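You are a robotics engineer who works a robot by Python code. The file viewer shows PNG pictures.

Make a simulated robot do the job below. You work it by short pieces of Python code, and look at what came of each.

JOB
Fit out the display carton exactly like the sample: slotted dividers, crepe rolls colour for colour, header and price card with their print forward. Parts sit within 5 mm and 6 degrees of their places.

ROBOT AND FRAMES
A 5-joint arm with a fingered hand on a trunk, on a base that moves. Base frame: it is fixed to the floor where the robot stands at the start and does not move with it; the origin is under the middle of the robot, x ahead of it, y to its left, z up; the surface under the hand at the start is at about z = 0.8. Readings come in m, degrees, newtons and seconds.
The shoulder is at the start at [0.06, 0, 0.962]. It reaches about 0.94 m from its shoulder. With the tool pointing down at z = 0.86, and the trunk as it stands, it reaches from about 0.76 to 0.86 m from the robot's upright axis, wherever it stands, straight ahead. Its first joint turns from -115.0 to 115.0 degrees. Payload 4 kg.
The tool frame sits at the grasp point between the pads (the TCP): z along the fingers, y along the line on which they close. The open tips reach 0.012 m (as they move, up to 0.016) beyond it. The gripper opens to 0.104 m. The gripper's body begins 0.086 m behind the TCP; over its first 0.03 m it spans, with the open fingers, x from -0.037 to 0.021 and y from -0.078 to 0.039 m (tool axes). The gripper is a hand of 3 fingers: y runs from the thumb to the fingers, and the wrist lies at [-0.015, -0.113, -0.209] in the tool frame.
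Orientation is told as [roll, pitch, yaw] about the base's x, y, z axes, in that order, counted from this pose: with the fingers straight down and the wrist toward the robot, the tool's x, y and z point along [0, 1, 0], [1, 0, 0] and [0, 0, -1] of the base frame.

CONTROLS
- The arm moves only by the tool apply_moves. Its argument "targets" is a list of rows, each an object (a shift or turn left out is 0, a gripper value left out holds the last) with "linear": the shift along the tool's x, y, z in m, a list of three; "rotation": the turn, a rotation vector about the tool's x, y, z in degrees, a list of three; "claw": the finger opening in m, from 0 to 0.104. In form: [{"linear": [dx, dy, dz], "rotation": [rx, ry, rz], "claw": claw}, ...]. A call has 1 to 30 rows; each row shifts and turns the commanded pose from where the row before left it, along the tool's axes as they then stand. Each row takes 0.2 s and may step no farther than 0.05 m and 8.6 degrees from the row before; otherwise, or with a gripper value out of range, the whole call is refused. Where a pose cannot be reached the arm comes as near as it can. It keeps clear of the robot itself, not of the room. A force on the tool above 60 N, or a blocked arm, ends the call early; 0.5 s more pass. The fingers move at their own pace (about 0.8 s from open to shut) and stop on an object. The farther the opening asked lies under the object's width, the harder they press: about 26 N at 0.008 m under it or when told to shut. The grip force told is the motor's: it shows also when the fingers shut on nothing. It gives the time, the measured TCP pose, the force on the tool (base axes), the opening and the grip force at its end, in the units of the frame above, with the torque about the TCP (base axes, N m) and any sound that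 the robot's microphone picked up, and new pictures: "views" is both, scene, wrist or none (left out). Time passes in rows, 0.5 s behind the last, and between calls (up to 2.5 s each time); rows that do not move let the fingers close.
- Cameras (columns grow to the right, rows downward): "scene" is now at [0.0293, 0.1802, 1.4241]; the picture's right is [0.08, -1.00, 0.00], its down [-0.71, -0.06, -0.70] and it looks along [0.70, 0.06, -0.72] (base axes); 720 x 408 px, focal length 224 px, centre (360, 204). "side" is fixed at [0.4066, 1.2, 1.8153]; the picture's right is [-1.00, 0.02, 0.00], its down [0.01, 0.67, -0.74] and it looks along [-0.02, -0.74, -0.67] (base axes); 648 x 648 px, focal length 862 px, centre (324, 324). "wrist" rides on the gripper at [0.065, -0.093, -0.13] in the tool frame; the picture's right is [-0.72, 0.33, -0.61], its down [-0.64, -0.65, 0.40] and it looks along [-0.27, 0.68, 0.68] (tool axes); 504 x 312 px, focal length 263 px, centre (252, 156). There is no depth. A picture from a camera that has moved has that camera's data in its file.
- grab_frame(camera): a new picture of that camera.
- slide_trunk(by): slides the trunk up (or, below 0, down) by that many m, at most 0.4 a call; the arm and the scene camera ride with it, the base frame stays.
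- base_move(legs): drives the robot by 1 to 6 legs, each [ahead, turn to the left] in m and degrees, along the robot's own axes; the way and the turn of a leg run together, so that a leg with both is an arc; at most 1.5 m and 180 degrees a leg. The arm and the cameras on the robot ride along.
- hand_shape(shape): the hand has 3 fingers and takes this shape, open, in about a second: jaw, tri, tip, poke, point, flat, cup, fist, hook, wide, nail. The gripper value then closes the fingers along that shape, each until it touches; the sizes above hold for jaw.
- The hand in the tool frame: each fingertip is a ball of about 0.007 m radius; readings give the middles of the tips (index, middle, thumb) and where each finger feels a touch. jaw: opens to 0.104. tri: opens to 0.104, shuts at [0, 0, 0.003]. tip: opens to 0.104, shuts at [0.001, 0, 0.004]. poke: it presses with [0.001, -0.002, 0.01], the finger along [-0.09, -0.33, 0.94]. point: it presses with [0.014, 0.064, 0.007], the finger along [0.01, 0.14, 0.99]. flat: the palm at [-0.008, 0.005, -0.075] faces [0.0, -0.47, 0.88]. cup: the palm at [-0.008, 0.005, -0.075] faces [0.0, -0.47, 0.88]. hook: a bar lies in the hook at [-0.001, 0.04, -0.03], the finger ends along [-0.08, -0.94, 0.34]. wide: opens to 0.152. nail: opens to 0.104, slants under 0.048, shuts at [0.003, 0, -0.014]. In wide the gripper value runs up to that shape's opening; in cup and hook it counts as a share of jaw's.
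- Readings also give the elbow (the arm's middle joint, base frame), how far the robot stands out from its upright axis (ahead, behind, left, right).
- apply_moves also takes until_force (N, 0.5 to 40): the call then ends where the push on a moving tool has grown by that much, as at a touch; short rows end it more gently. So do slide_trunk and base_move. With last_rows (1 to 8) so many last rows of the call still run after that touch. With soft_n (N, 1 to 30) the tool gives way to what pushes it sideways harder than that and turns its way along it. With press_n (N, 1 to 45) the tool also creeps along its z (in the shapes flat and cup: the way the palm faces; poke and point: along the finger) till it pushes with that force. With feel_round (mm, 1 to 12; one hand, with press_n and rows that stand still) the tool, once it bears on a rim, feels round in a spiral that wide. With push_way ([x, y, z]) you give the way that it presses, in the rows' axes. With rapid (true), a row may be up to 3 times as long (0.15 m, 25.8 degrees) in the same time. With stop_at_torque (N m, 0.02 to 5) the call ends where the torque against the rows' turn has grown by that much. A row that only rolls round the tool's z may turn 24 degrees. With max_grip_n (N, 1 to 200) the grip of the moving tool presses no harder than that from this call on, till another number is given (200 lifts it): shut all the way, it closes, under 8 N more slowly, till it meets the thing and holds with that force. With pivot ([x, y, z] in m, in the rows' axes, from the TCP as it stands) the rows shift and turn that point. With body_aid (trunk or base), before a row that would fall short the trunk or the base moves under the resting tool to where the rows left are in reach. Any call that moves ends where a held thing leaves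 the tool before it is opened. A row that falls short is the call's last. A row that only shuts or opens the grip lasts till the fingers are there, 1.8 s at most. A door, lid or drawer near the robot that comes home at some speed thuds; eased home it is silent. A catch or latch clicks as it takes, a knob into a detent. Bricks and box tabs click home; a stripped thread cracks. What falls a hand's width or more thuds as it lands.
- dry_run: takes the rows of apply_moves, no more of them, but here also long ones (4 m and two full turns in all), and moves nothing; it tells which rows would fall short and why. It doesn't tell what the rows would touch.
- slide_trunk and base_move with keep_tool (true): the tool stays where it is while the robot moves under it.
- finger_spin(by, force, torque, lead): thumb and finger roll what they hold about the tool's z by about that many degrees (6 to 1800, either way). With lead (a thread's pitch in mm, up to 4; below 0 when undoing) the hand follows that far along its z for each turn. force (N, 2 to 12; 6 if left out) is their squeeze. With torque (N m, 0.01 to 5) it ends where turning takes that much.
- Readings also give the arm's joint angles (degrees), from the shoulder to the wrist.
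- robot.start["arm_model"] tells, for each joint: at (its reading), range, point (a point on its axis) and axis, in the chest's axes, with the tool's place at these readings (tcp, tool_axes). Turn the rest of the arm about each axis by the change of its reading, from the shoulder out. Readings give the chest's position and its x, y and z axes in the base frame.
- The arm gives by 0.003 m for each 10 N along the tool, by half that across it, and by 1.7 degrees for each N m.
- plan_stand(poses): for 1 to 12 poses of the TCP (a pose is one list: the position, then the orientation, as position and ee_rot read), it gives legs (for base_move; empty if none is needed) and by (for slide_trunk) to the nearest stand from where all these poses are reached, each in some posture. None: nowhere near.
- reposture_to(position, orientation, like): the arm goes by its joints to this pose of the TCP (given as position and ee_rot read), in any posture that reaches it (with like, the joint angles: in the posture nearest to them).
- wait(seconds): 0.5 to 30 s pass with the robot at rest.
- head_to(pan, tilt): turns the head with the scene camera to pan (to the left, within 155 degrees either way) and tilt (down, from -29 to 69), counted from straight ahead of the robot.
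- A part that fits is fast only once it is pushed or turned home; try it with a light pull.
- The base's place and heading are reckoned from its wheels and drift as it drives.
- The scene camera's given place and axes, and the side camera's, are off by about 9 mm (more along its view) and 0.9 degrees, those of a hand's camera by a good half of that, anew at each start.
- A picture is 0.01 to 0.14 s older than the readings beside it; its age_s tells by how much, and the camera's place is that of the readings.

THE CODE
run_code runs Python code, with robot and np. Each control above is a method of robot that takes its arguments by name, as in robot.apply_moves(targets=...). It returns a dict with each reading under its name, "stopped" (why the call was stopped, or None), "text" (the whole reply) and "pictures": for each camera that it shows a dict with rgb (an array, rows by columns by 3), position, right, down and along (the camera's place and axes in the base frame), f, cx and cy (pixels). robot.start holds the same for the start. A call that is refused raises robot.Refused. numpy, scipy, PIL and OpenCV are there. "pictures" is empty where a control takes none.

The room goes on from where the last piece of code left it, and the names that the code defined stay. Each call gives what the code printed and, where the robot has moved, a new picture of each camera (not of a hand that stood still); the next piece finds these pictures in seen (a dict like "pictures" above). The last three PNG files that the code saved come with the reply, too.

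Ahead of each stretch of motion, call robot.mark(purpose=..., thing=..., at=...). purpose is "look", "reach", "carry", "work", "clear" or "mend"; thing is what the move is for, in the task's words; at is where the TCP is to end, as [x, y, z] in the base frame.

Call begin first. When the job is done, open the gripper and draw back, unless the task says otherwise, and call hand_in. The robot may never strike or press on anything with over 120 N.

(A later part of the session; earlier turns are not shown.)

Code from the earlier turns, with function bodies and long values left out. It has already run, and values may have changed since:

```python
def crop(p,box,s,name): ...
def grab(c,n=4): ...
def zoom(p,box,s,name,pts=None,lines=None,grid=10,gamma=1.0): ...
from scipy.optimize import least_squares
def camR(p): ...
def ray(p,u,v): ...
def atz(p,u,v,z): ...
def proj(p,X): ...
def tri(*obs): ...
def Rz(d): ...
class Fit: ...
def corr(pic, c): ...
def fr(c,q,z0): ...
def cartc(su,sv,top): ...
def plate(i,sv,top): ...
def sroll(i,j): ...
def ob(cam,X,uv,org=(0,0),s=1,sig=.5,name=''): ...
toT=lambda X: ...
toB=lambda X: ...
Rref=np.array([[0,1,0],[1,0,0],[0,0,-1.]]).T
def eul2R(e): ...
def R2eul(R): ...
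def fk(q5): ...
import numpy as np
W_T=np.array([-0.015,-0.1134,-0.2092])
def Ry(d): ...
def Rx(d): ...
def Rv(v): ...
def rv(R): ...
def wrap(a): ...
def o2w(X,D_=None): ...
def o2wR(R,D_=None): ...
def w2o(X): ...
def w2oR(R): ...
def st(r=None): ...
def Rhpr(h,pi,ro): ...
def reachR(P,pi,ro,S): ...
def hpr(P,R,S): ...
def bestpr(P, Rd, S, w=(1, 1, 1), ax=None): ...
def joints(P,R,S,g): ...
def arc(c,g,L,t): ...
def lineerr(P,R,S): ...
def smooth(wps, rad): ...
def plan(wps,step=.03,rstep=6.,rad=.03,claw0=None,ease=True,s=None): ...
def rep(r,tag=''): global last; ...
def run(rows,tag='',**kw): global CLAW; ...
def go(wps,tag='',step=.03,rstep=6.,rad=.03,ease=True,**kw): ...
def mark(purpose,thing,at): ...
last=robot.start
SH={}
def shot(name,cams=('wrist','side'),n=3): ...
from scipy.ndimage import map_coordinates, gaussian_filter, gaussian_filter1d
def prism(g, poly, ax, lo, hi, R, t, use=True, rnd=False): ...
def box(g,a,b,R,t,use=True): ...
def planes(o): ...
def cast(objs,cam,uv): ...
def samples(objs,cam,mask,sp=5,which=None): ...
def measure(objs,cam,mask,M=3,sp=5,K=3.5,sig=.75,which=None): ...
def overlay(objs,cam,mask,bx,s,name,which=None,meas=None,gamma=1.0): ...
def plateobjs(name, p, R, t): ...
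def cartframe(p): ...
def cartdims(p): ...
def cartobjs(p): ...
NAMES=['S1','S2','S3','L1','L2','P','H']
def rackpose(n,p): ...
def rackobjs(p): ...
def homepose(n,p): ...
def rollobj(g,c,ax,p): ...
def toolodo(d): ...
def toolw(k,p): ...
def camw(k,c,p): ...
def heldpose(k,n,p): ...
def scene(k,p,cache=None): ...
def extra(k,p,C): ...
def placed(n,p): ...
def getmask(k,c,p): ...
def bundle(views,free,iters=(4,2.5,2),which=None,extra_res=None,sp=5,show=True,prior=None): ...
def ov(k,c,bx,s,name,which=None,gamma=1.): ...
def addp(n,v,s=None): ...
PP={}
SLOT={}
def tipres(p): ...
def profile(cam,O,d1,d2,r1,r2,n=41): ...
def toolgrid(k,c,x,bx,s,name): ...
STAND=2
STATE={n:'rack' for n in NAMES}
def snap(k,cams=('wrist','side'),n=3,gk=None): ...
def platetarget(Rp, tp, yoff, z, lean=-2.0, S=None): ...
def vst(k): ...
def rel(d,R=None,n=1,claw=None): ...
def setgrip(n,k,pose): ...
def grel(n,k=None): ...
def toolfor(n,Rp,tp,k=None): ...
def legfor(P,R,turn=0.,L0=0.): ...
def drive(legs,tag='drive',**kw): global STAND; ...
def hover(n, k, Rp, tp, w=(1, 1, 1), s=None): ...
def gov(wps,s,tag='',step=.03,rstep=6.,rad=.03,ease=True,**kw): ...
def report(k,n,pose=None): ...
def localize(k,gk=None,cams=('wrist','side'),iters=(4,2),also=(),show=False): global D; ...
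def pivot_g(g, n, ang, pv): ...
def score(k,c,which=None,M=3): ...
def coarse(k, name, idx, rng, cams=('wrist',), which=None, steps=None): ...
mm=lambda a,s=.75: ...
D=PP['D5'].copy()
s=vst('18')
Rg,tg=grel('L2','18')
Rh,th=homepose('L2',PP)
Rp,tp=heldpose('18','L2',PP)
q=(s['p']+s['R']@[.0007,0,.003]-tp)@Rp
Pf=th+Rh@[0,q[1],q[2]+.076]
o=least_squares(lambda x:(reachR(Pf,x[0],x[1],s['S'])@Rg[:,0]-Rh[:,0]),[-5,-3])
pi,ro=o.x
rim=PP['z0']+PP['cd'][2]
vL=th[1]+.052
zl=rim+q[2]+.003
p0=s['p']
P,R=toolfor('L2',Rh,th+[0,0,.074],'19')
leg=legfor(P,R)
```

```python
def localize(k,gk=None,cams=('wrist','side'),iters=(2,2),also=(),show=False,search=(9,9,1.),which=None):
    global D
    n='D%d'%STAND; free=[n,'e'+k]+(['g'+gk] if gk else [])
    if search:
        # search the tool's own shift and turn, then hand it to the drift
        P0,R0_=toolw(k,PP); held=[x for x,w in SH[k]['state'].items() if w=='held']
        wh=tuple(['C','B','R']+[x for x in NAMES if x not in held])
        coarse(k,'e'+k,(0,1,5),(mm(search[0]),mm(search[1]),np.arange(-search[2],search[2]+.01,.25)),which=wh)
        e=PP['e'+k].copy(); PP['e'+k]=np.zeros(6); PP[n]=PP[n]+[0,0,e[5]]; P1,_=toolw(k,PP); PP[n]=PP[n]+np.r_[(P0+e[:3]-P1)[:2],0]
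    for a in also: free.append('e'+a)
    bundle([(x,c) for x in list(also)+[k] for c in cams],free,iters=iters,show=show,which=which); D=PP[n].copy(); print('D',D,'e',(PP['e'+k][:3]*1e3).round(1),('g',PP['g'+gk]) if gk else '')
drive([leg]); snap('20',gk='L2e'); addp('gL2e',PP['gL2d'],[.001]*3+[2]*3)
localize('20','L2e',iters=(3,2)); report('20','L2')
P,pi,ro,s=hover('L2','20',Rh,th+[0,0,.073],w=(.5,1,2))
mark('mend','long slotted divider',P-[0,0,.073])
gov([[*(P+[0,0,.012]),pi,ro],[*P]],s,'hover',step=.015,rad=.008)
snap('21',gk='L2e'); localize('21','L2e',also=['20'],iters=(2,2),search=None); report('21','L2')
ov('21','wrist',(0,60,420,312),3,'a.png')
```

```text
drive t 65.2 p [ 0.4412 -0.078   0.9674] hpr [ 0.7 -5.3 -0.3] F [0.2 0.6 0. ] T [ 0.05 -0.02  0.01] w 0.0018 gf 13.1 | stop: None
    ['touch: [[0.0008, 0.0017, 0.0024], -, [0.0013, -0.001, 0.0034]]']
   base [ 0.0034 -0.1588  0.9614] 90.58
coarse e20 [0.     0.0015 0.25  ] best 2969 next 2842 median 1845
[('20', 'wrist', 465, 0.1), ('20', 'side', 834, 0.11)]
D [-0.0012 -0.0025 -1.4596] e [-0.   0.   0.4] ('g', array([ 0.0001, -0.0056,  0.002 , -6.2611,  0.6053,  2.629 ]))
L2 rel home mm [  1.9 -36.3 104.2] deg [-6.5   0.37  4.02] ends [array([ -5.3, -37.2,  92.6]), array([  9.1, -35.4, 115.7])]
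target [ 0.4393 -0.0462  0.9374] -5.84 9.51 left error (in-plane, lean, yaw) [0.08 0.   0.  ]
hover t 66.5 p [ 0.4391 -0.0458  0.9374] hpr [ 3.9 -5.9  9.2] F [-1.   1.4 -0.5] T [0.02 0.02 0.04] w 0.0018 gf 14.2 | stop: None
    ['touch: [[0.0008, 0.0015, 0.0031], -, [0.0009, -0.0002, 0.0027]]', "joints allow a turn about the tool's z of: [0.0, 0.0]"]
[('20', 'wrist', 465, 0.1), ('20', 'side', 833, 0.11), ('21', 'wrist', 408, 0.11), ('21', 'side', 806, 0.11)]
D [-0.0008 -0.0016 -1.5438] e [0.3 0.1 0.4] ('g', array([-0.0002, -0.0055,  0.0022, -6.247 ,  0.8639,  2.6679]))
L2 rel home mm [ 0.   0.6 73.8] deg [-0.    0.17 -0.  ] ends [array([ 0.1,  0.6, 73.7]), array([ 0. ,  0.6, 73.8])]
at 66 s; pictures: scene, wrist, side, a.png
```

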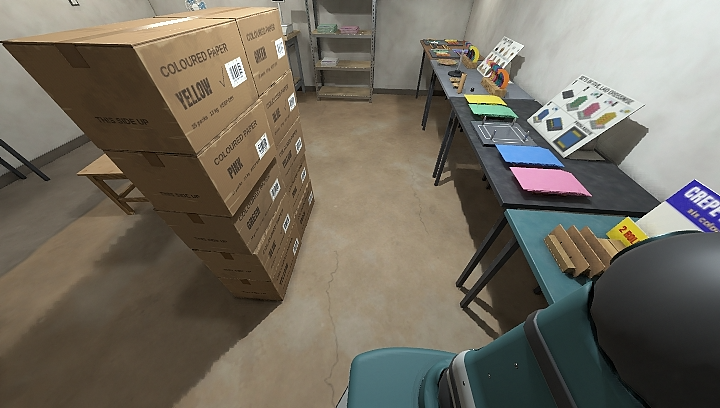

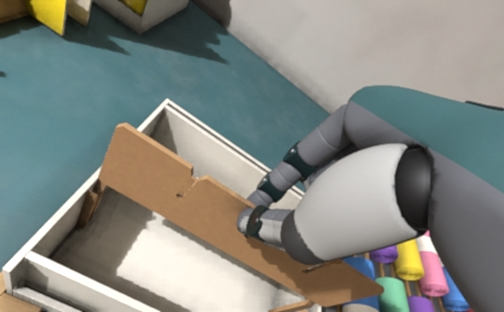

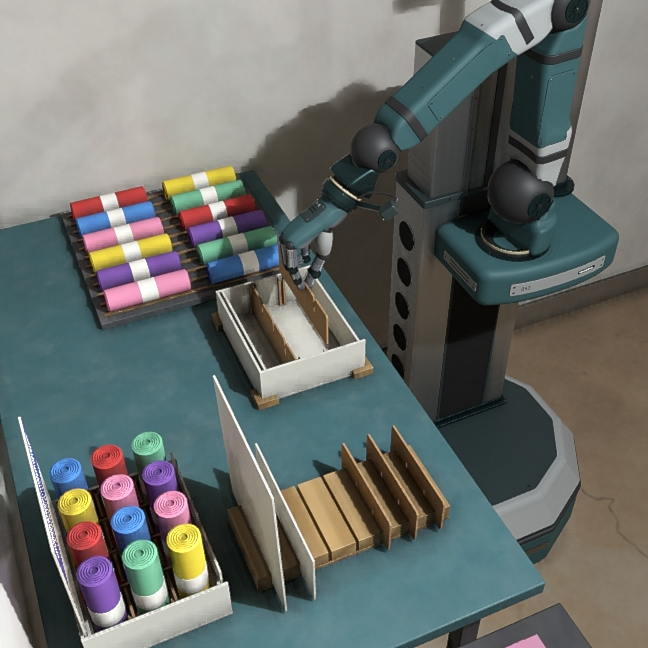

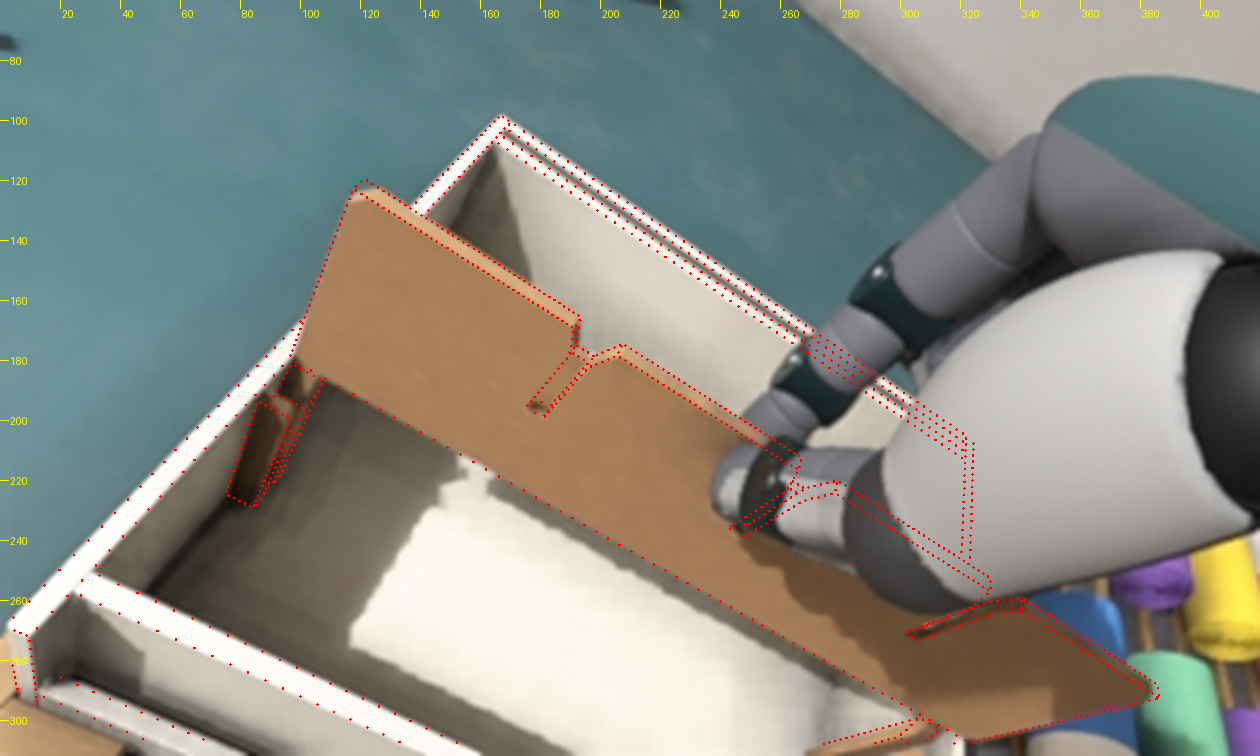

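```python
Pw,Rw=toolw('21',PP)
run(rel([0,-.0005,-.004],Rw,1)+rel([0,0,-.018],Rw,4),'enter',until_force=3)
snap('22',gk='L2f'); addp('gL2f',PP['gL2e'],[.002]*3+[3]*3)
bundle([('22','wrist'),('22','side')],['e22','gL2f'],iters=(4,2),show=False); report('22','L2')
Rp,tp=heldpose('22','L2',PP)
if not last['stopped'] and np.abs(PP['gL2f'][3]-PP['gL2e'][3])<1.5:
    run(rel([0,0,th[2]-tp[2]-.0015],Rw,10),'insert',until_force=3.5)
    snap('23',gk='L2f'); bundle([('23','wrist'),('23','side')],['e23','gL2f'],iters=(3,2),show=False); report('23','L2')
    ov('23','wrist',(0,20,420,312),3,'a.png')
```

```text
enter t 67.9 p [ 0.4392 -0.0457  0.9152] hpr [ 3.8 -5.9  9.2] F [-0.1  0.4  0. ] T [-0.01  0.01 -0.05] w 0.0015 gf 13.7 | stop: None
    ['touch: [[0.0011, 0.0018, 0.0024], -, [0.0002, -0.001, 0.0034]]', "joints allow a turn about the tool's z of: [0.0, 0.0]"]
[('22', 'wrist', 443, 0.13), ('22', 'side', 794, 0.1)]
L2 rel home mm [-0.2  0.2 50.7] deg [-0.02 -0.31  0.22] ends [array([-0.6,  0.2, 50.7]), array([ 0.2,  0.2, 50.7])]
insert t 70.5 p [ 0.439  -0.0455  0.8635] hpr [ 3.8 -5.9  9.2] F [ 0.3 -0.1  1.7] T [-0.02  0.01 -0.01] w 0.0015 gf 13.6 | stop: None
    ['touch: [[0.0015, 0.0022, 0.0032], -, [0.0015, -0.0008, 0.0035]]', "joints allow a turn about the tool's z of: [0.0, 0.0]"]
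[('23', 'wrist', 452, 0.14), ('23', 'side', 785, 0.12)]
L2 rel home mm [-0.6  0.2 -0.2] deg [ 0.21 -0.16 -0.02] ends [array([-0.5,  0.2,  0.2]), array([-0.6,  0.2, -0.6])]
at 71 s; pictures: scene, wrist, side, a.png
```

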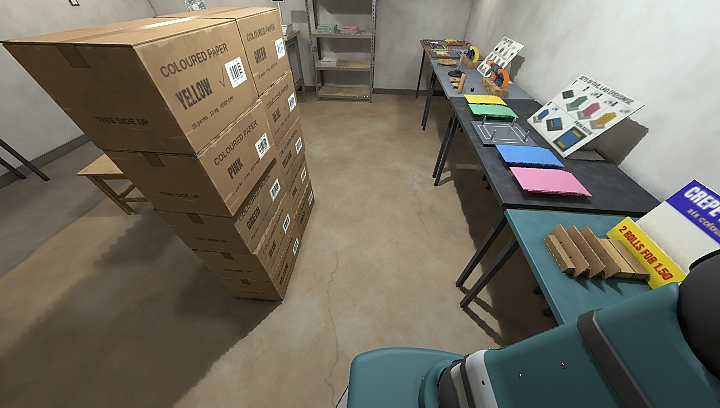

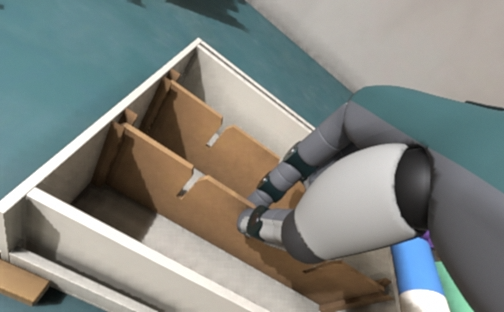

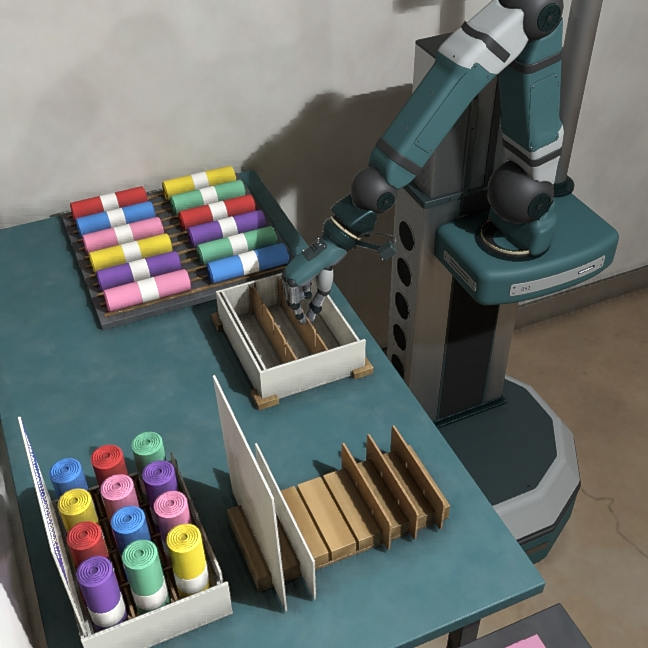

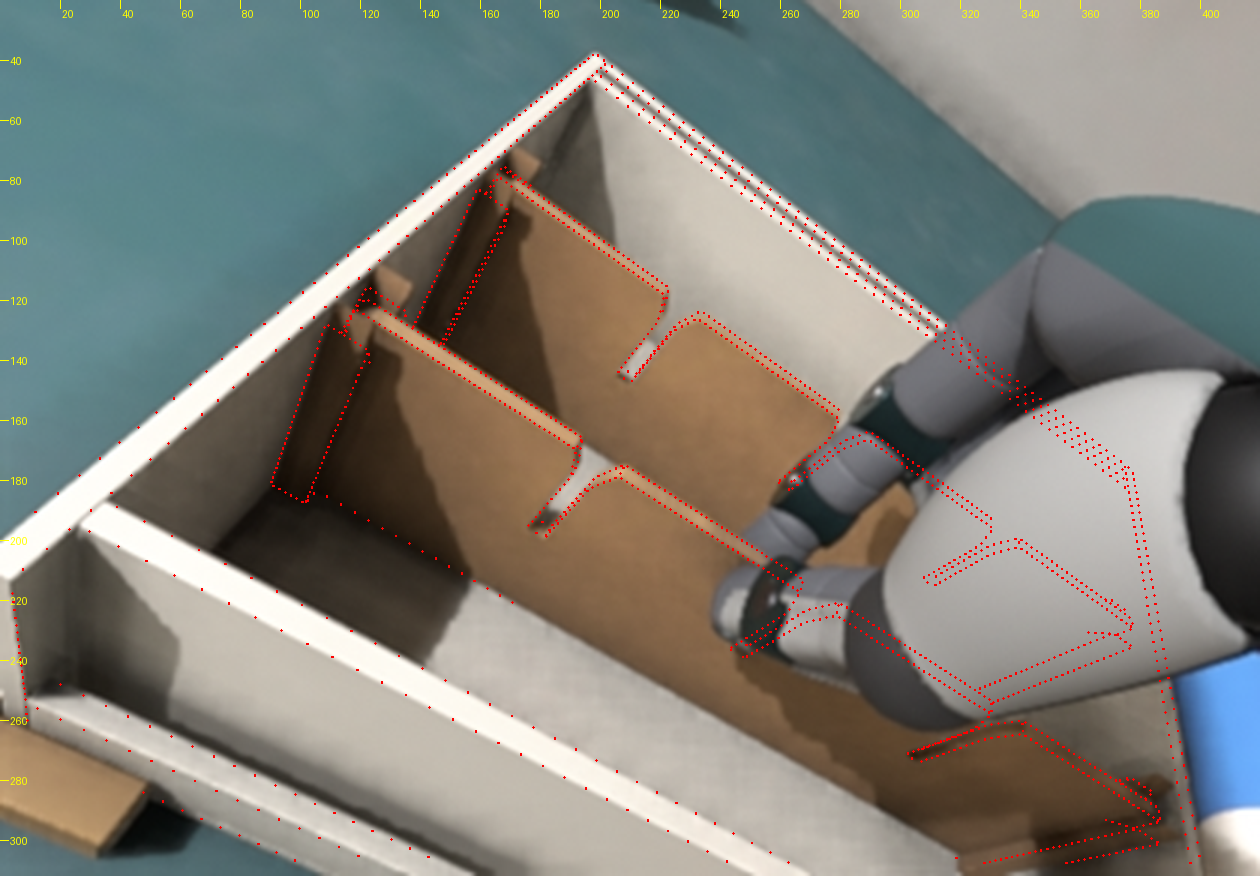

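```python
s=st(); mark('clear','long slotted divider',s['p']+[0,0,.055])
rows=[dict(claw=.014),dict(claw=.014)]; CLAW=.014
run(rows+plan([[*(s['p']+[0,0,.055])]],step=.025),'release'); STATE['L2']='home'; addp('hL2',np.zeros(6),[.0006,.002,.001,.3,1,.3])
snap('24')
def shorttarget(n,S,d=.006,so=.008,lean=-3.):
    Rp,tp=rackpose(n,PP); P=tp+Rp@[.0008,so,PP['hd']-d]; nt=(Ry(lean)@Rref).T@[1,0,0]
    o=least_squares(lambda x:reachR(P,x[0],x[1],S)@nt-Rp[:,0],[-12,50]); R=reachR(P,*o.x,S)
    print(n,'target',P,o.x,'phi',np.degrees(np.arctan2(R[1,2],-R[2,2])).round(1),'res',o.cost); return P,o.x[0],o.x[1]
s=st(); P,pi,ro=shorttarget('S3',s['S']); mark('reach','short slotted divider',P)
rep(robot.hand_shape(shape='jaw'),'jaw'); CLAW=.104
go([[P[0],P[1],P[2]+.06,pi,ro,.012],[*(P+[0,0,.028])]],'above S3',step=.035,rad=.025)
snap('25'); localize('25',search=(4,4,.5),also=['24']); Pw,Rw=toolw('25',PP); print(Pw-P,last['fingertips'])
ov('25','wrist',(40,40,420,312),3,'a.png')
```

```text
release t 72.8 p [ 0.439  -0.0467  0.9184] hpr [ 3.6 -5.9  9.1] F [ 0.  -0.7  0.8] T [-0.   -0.03  0.  ] w 0.0166 gf 0.0 | stop: None
    ["joints allow a turn about the tool's z of: [0.0, 0.0]"]
S3 target [0.499  0.3118 0.8624] [-15.9685  50.5955] phi 38.1 res 3.5602712790953223e-13
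jaw t 73.7 p [ 0.4391 -0.0465  0.9179] hpr [ 3.7 -5.9  9.2] F [ 0.   0.  -0.3] T [ 0.01 -0.   -0.01] w 0.0962 gf 0.2 | stop: None
above S3 t 77.0 p [0.4998 0.3135 0.8893] hpr [ 36.3 -15.9  50.9] F [0.3 0.3 0.3] T [ 0.01 -0.01  0.  ] w 0.0131 gf 0.2 | stop: None
    ["joints allow a turn about the tool's z of: [0.0, 0.0]"]
coarse e25 [-0.0003 -0.0003  0.    ] best 2196 next 1875 median 1381
[('24', 'wrist', 442, 0.18), ('24', 'side', 799, 0.12), ('25', 'wrist', 283, 0.15), ('25', 'side', 703, 0.13)]
D [-0.0006 -0.002  -1.5086] e [-0.4 -0.3  0.2] 
[0.0011 0.0013 0.0262] [[0.0057, 0.0104, 0.0041], [-0.011, 0.0125, 0.0037], [0.0005, -0.012, 0.0023]]
at 77 s; pictures: scene, wrist, side, a.png
```

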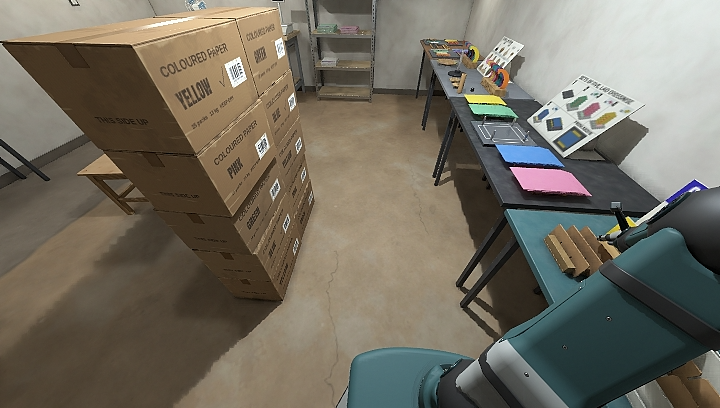

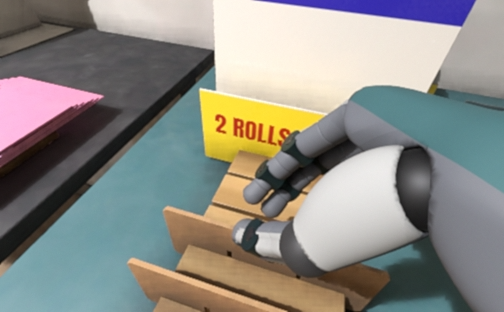

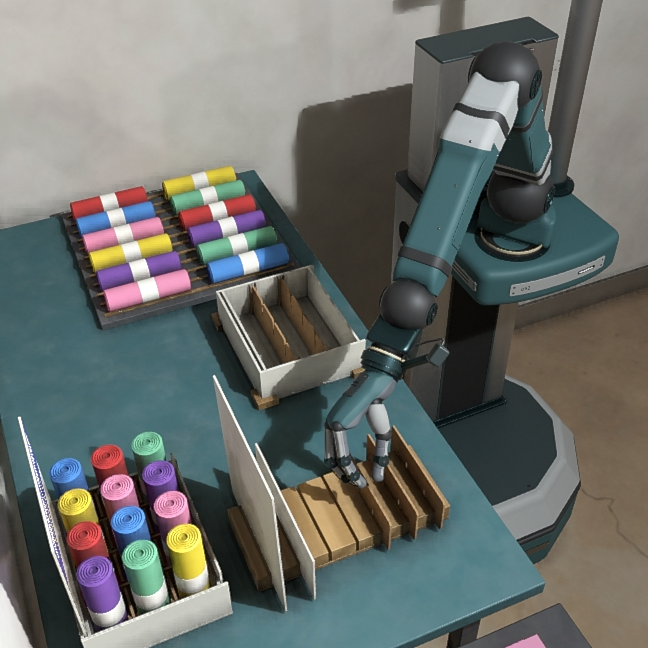

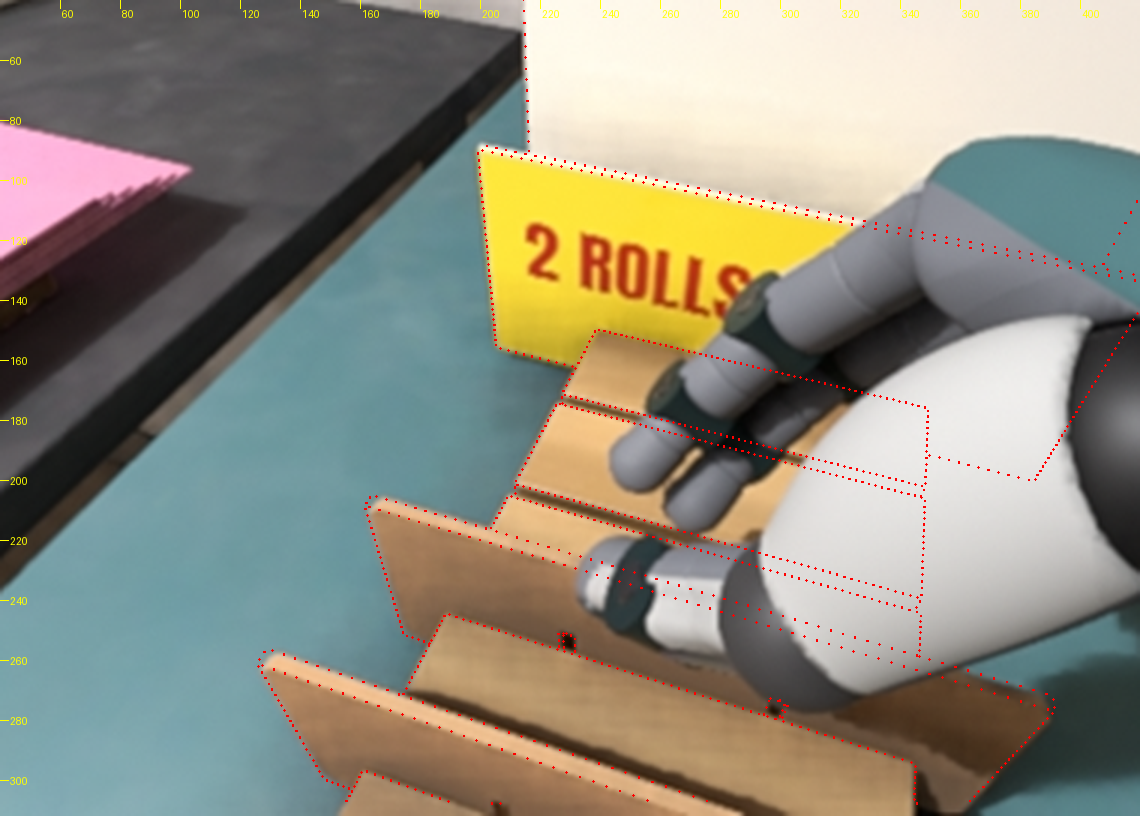

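```python
def pickplate(n,k,P,grip=16):
    Pw,Rw=toolw(k,PP); d=P-Pw
    run(rel([d[0],d[1],-.006],Rw,1)+rel([0,0,d[2]+.006],Rw,3),'down',until_force=3)
    if last['stopped']: raise Exception('touched')
    k2=k+'a'; snap(k2); bundle([(k2,'wrist')],['e'+k2],iters=(2,),prior={'e'+k2:(np.zeros(6),np.array([.0015]*3+[.1]*3))},show=False)
    print('off target',((toolw(k2,PP)[0]-P)*1e3).round(1)); setgrip(n,k2,rackpose(n,PP))
    run([dict(claw=0.0)],'shut',max_grip_n=grip); print(last['fingertips'])
def hang(n,k):
    STATE[n]='held'; snap(k)
    bundle([(k,'wrist')],['e'+k],iters=(2,),which=tuple(['C','B']+[x for x in NAMES if x!=n]),prior={'e'+k:(np.zeros(6),np.array([.001]*3+[.1]*3))},show=False)
    bundle([(k,'wrist'),(k,'side')],['g'+n],iters=(6,4,2,2),which=n); report(k,n,rackpose(n,PP))
pickplate('S3','25',P)
SLOT.update(S3=0,S2=1,S1=-1); Rh,th=homepose('S3',PP); mark('carry','short slotted divider',th+Rh@[0,.008,.055])
p0=st()['p']; go([[*(p0+[0,0,.075])]],'lift',step=.016)
hang('S3','26'); ov('26','wrist',(100,120,420,312),4,'a.png',which='S3'); ov('26','side',(310,380,420,500),6,'b.png',which='S3')
```

```text
down t 78.4 p [0.4974 0.3115 0.8614] hpr [ 36.3 -15.9  50.9] F [-0.2  0.4  0. ] T [ 0.02 -0.02 -0.01] w 0.0131 gf 0.1 | stop: None
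    ["joints allow a turn about the tool's z of: [0.0, 0.0]"]
[('25a', 'wrist', 157, 0.15)]
off target [-1.3  0.   0.5]
shut t 79.5 p [0.4973 0.3114 0.8614] hpr [ 36.3 -15.9  50.9] F [ 0.2 -1.   0.5] T [ 0.02 -0.01 -0.02] w 0.0004 gf 15.7 | stop: None
    ['mean force: [-0.06, 0.1, 0.05]', 'touch: [[0.0063, 0.0023, 0.0041], [-0.0107, 0.0022, 0.0027], [-0.0002, -0.0012, 0.0026]]', "joints allow a turn about the tool's z of: [0.0, 0.0]"]
[[0.0063, 0.0052, 0.0038], [-0.0106, 0.0071, 0.0031], [-0.0006, -0.0075, 0.0037]]
lift t 81.1 p [0.4987 0.3101 0.9385] hpr [ 36.1 -15.9  50.7] F [-0.1 -0.4  0.2] T [-0.02  0.02  0.01] w 0.0004 gf 16.3 | stop: None
    ['touch: [[0.0058, 0.0017, 0.0025], [-0.0112, 0.0019, 0.0035], [-0.0006, -0.0012, 0.0032]]', "joints allow a turn about the tool's z of: [0.0, 0.0]"]
[('26', 'wrist', 179, 0.12)]
gS3 [-0.0008  0.0005 -0.      0.8164  1.3717  0.4939] +- [0.0002 0.0003 0.0004 0.4339 0.18   0.2798]
[('26', 'wrist', 72, 0.19), ('26', 'side', 36, 0.07)]
S3 rel home mm [-0.1 -0.5 75.4] deg [0.76 1.45 0.47] ends [array([-0.7, -0.5, 76.4]), array([ 0.5, -0.5, 74.4])]
at 81 s; pictures: scene, wrist, side, a.png, b.png
```

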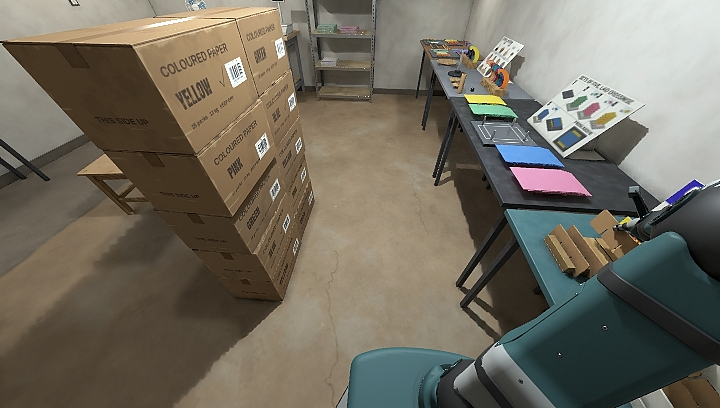

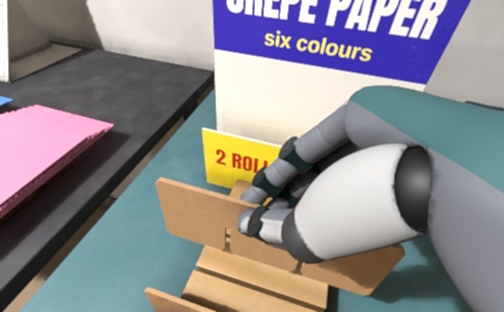

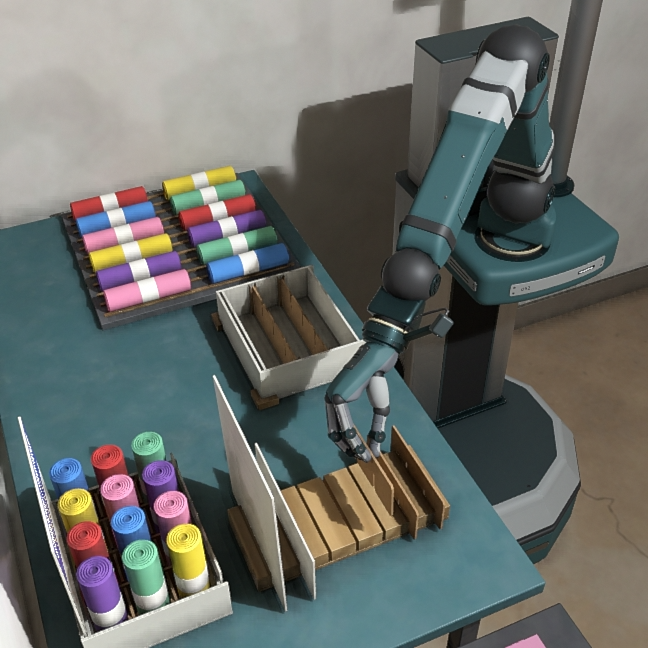

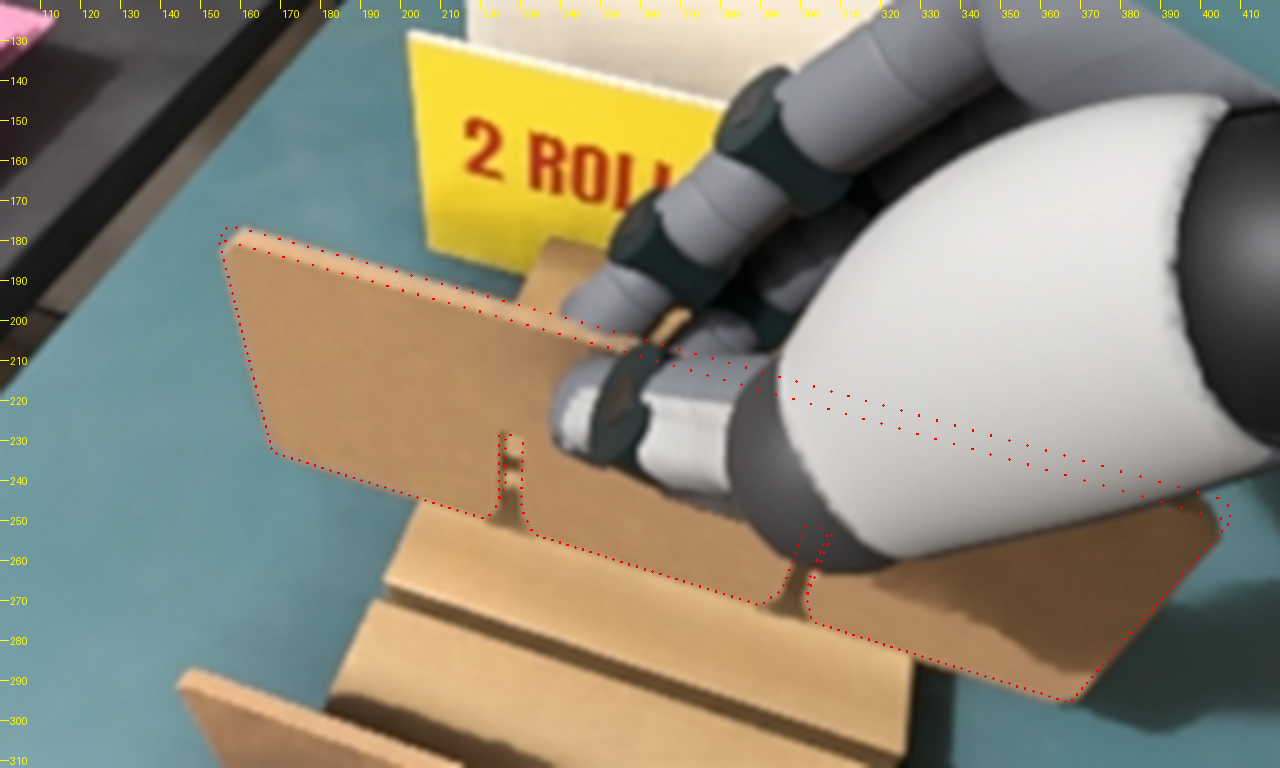

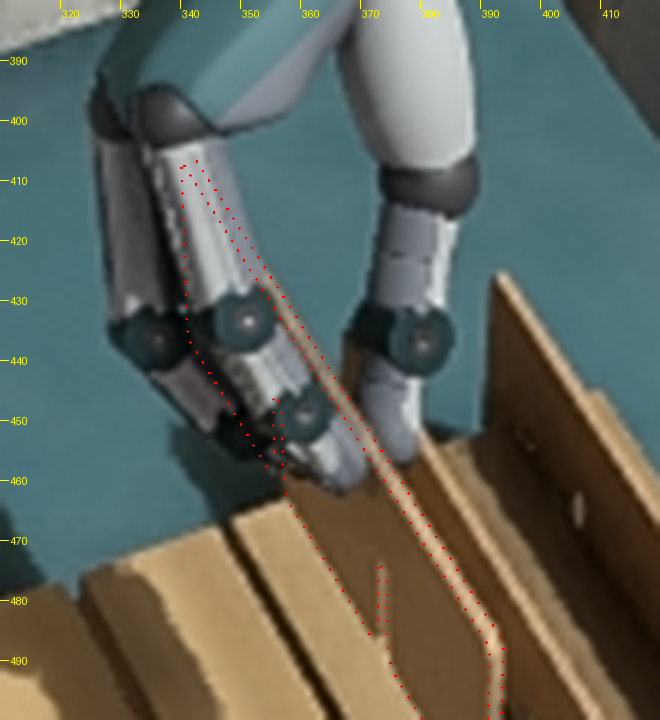

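```python
def handspheres(claw=.004,shape='jaw'):
    c=(claw-.02)/2; S=[]
    def seg(a,b,ra,rb,n=4):
        for f in np.linspace(0,1,n): S.append((*(np.array(a)+(np.array(b)-a)*f),ra+(rb-ra)*f))
    for tip,dip,pip,mcp in (((.006,.0172,.004),(.008,.0238,-.0081),(.0105,.0335,-.0304),(.009,.026,-.072)),((-.011,.0172,.0035),(-.014,.029,-.006),(-.017,.0435,-.029),(-.014,.032,-.075))):
        k=.5 if c>0 else .5
        t=np.array(tip)+[0,c,0]; d=np.array(dip)+[0,c*.85,0]; p_=np.array(pip)+[0,c*k,0]
        seg(t,d,.007,.0075); seg(d,p_,.0075,.009); seg(p_,mcp,.009,.011)
    seg(np.array([0,-.018-c,.003]),np.array([.002,-.027-c*.85,-.016]),.007,.009); seg(np.array([.002,-.027-c*.85,-.016]),np.array([0,-.0356-c*.5,-.046]),.009,.012); seg(np.array([0,-.0356-c*.5,-.046]),(0,-.035,-.09),.014,.018)
    seg((-.002,.012,-.088),(-.005,-.05,-.135),.026,.035); seg((-.005,-.06,-.145),W_T,.045,.048); seg((0,-.06,-.15),(.068,-.1,-.138),.012,.024)
    return np.array(S)
def sdist(objs,X,r=0):
    best=(9,None,None)
    for o in objs:
        if np.any(X.min(0)-.08>o['V'].max(0)) or np.any(X.max(0)+.08<o['V'].min(0)): continue
        N,h=planes(o); a=X@N.T-h; a=np.sort(a,1)[:,::-1]
        d=np.where(a[:,0]<0,a[:,0],a[:,0] if o['rnd'] else np.sqrt((np.maximum(a[:,:3],0)**2).sum(1)))-r
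        if d.min()<best[0]: best=(round(float(d.min()),4),o['g'],int(d.argmin()))
    return best
def world(skip=()):
    SH['_']=dict(state={n:w for n,w in STATE.items() if w!='held' and n not in skip},rolls=dict(globals().get('ROLLS',{}))); o=scene('_',PP); del SH['_']
    I=np.eye(3); return [x for x in o if x['g'] not in skip]+[box('sample',[.72,.155,.8],[.91,.385,.96],I,0),box('sampleH',[.885,.16,.8],[.91,.38,1.05],I,0),box('wall',[-1,-.7,0],[1,WALL,2],I,0),box('back',[.92,-1,0],[1,1,2],I,0)]
WALL=-.585
def platepts(n,k=None):
    Rg,tg=grel(n,k); L={'L':PP['Ll'],'S':PP['Ls'],'P':PP['Lp'],'H':PP['Lh']}[n[0]]; H={'P':PP['hp'],'H':PP['hh']}.get(n,PP['hd'])
    return np.array([[0,y,z] for y in np.linspace(-L/2,L/2,21) for z in np.linspace(0,H,5)])@Rg.T+tg
def clearance(poses,pts=None,claw=.004,skip=(),r=0):
    W=world(skip); hs=handspheres(claw); a=min((sdist(W,P+hs[:,:3]@R.T,hs[:,3])+(i,) for i,(P,R) in enumerate(poses)),key=lambda t:t[0])
    b=min((sdist(W,P+pts@R.T,r)+(i,) for i,(P,R) in enumerate(poses)),key=lambda t:t[0]) if pts is not None else None
    print('clear: hand',a,'part',b,'of',len(poses))
def simlegs(legs,c,g,n=12):
    out=[]
    for L,t in legs:
        out+=[arc(c,g,L*f,t*f) for f in np.linspace(0,1,n)[1:]]; c,g=out[-1]
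    return out
sh=lambda c,g:c+Rz(g)@[.06,0,0]
def twolegs(P,R,gend,uend,L2,first_turn=False,hold=None):
    s=st()
    mk=(lambda x:[[L2,x[0]],[x[1],x[2]]]) if first_turn else (lambda x:[[x[1],x[2]],[L2,x[0]]])
    def f(x):
        c,g=simlegs(mk(x),s['c'],s['g'],2)[-1]; return [lineerr(P,R,sh(c,g))*100,(g-gend),(c[0]-uend)*100]
    x=least_squares(f,[gend-s['g'],np.sign(L2)*.4,0]).x; legs=[[float(a),float(b)] for a,b in mk(x)]; path=simlegs(legs,s['c'],s['g']); c,g=path[-1]
    print('legs',np.round(legs,3).tolist(),'end',c,round(g,1),'max u',max(p_[0][0] for p_ in path).round(3),'joints',joints(P,R,sh(c,g),g).round(2))
    if hold is not None:
        J=np.array([joints(*hold,sh(c,g),g) for c,g in path]); print('held-tool joints',J.min(0).round(1),J.max(0).round(1))
    return legs
Rh,th=homepose('S3',PP); P,R=toolfor('S3',Rh,th+[0,0,.07],'26')
rows=plan([[.49,.305,.97,0,48],[.47,.27,.985,37,48]]); clearance(plan.poses,platepts('S3'))
legs=twolegs(P,R,55,-.02,.14,hold=plan.poses[-1])
clearance([toolfor('S3',Rh,th,'26')])
```

```text
clear: hand (0.0714, 'S2', 24, 0) part (0.0359, 'S2', 100, 2) of 10
legs [[0.527, 10.177], [0.14, -45.806]] end [-0.02    0.5008  0.9621] 55.0 max u 0.003 joints [110.48  39.    76.94  10.56  48.92   0.59]
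held-tool joints [ 60.9  23.4  56.8  77.8 -18.5   0.6] [118.5  37.4  78.8  85.8  44.    0.6]
clear: hand (-0.0012, 'L2', 18, 0) part None of 1
at 81 s; pictures: none, as the robot has not moved
```

```python
rows=plan([[.49,.305,.97,0,48],[.47,.29,.985,37,48]])
legs=twolegs(P,R,53,-.02,.32,hold=plan.poses[-1])
run(rows,'upright')
legs=twolegs(P,R,53,-.02,.32,hold=(st()['p'],st()['R']))
p_before=st()
drive(legs,keep_tool=True); print(last['joint angles'])
snap('27',gk='S3b'); addp('gS3b',PP['gS3'],[.001]*3+[2]*3)
ov('27','wrist',(0,0,504,312),2,'a.png')
```

```text
legs [[0.36, 20.242], [0.32, -57.871]] end [-0.02    0.4996  0.9621] 53.0 max u 0.003 joints [108.48  38.48  77.83  10.18  48.92   0.59]
held-tool joints [ 59.   29.8  53.2  81.1 -18.1   0.6] [109.3  39.5  69.   87.2  45.3   0.7]
upright t 83.4 p [0.4714 0.2913 0.9851] hpr [36.2 36.7 48. ] F [ 0.4 -0.6 -0.5] T [-0.03  0.    0.  ] w 0.0012 gf 15.5 | stop: None
    ['touch: [[0.0058, 0.0022, 0.0036], [-0.0112, 0.0025, 0.0027], [0.0004, -0.001, 0.0033]]', "joints allow a turn about the tool's z of: [0.0, 0.0]"]
legs [[0.36, 20.299], [0.32, -57.929]] end [-0.02    0.4996  0.9621] 53.0 max u 0.003 joints [108.48  38.48  77.83  10.18  48.92   0.59]
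held-tool joints [ 58.9  29.9  53.   81.  -18.    0.6] [109.3  39.6  68.9  87.1  45.4   0.7]
drive t 99.7 p [0.4643 0.2913 0.9836] hpr [-30.3  36.9 -18.6] F [-0.4 -0.1  0.2] T [-0.03  0.03  0.  ] w 0.0001 gf 15.4 | stop: None
    ['touch: [[0.0055, 0.0014, 0.0026], [-0.0108, 0.0002, 0.0029], [0.0005, -0.0027, 0.0026]]']
   base [-0.0225  0.5033  0.962 ] 52.09
[82.4, 29.8, 0.0, 69.1, 0.0, 81.1, -18.6]
at 100 s; pictures: scene, wrist, side, a.png
```

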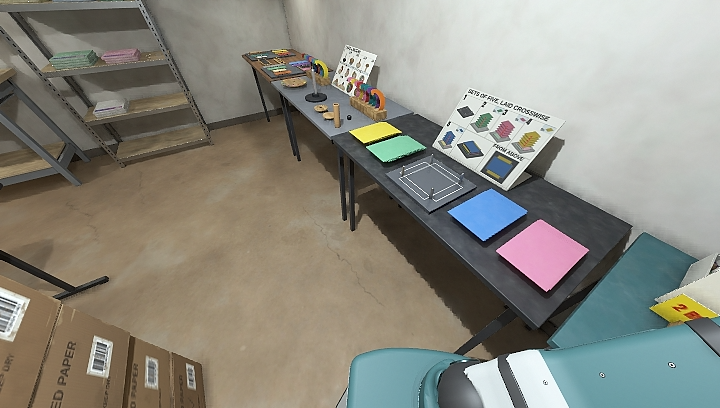

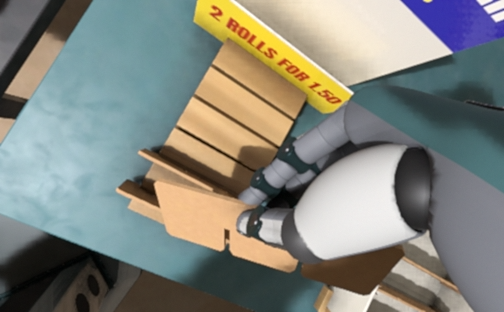

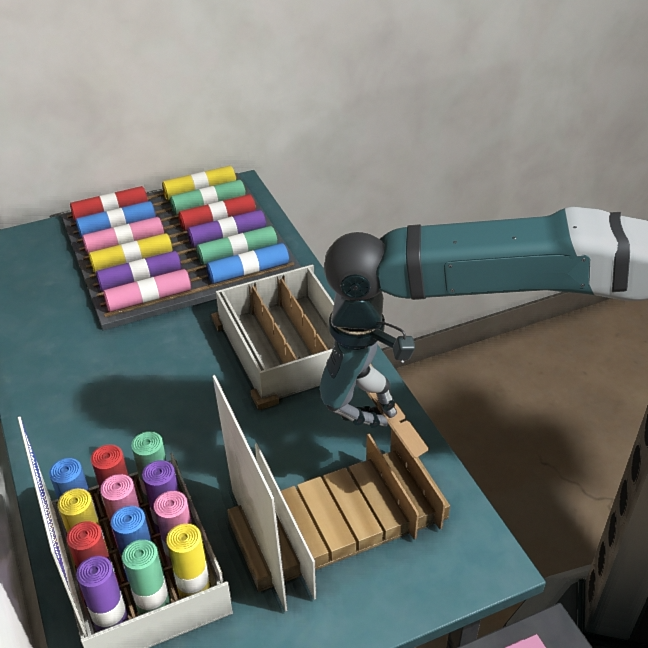

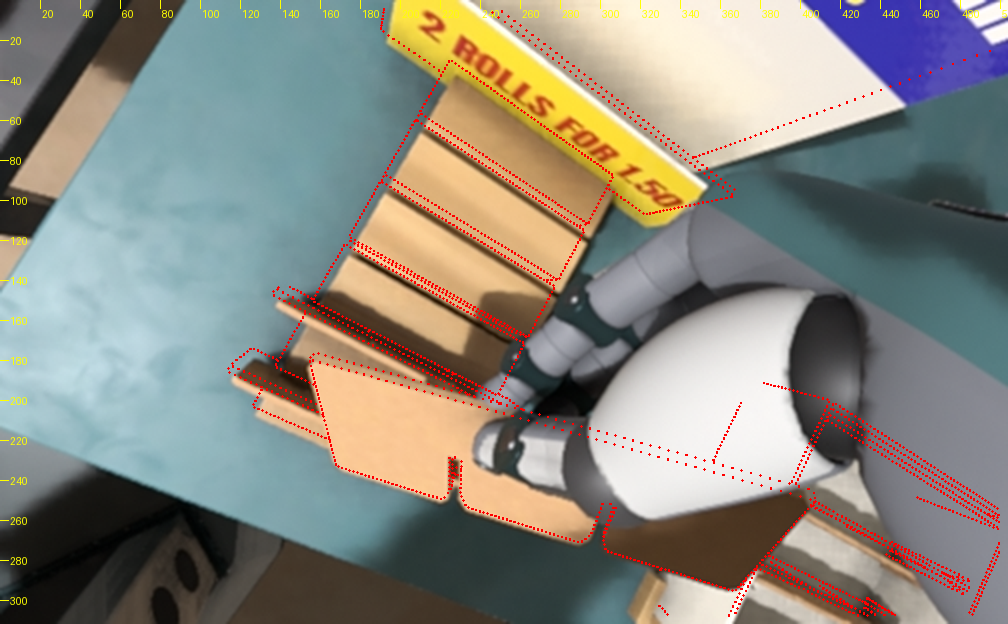

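```python
def keptinit(before):
    global D
    s=st(); n='D%d'%STAND; dz=rv(before['R']@s['R'].T)[2]; D=D+[0,0,dz]; D=D+np.r_[(before['p']-st()['p'])[:2],0]; addp(n,D.copy(),[.01,.01,1.]); print('kept: D',D)
keptinit(p_before); localize('27','S3b',search=(4.5,4.5,.75))
Rh,th=homepose('S3',PP)
P,pi,ro,s=hover('S3','27',Rh,th+[0,0,.085],w=(.7,1,1.5),s=st())
rows=plan([[*(P+[0,0,.02]),pi,ro],[*P]],step=.035,rad=.02); clearance(plan.poses,platepts('S3','27')); assert not plan.bad
run(rows,'over carton'); snap('28',gk='S3b'); localize('28','S3b',search=(4.5,4.5,.5),also=['27']); report('28','S3')
ov('28','wrist',(20,60,460,312),3,'a.png'); ov('28','side',(210,230,380,400),5,'b.png')
```

```text
kept: D [ 0.0059 -0.0011 -1.6285]
coarse e27 [-0.0015  0.0045  0.75  ] best 3605 next 3164 median 2323
[('27', 'wrist', 434, 0.19), ('27', 'side', 730, 0.11)]
D [ 0.0093 -0.0043 -0.6965] e [ 0.  -0.   1.3] ('g', array([-0.0021,  0.0007,  0.0002,  0.7812,  2.0983,  0.405 ]))
target [ 0.4748 -0.0562  0.9461] -17.14 48.53 left error (in-plane, lean, yaw) [0.07 0.02 0.03]
clear: hand (0.0183, 'Cg1-1-1', 40, 19) part (0.0117, 'Cg111', 90, 14) of 20
over carton t 104.3 p [ 0.4747 -0.0575  0.9466] hpr [-55.6 -17.2  48.6] F [0.1 0.7 0.4] T [-0.    0.02  0.01] w 0.0001 gf 15.8 | stop: None
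    ['touch: [[0.0056, 0.002, 0.0036], [-0.0107, 0.0016, 0.0033], [0.0004, -0.0014, 0.004]]', "joints allow a turn about the tool's z of: [0.0, 0.0]"]
coarse e28 [0.003 0.    0.   ] best 1334 next 1288 median 963
[('27', 'wrist', 302, 0.3), ('27', 'side', 710, 0.11), ('28', 'wrist', 207, 0.16), ('28', 'side', 770, 0.11)]
D [ 0.0126 -0.0044 -0.671 ] e [-0.5  0.2  0.6] ('g', array([-0.002 ,  0.0006,  0.0008,  0.8972,  1.513 ,  0.6427]))
S3 rel home mm [ 0.6  2.2 86.2] deg [ 0.23 -0.56  0.19] ends [array([ 0.3,  2.2, 86.5]), array([ 0.8,  2.2, 85.9])]
at 104 s; pictures: scene, wrist, side, a.png, b.png
```

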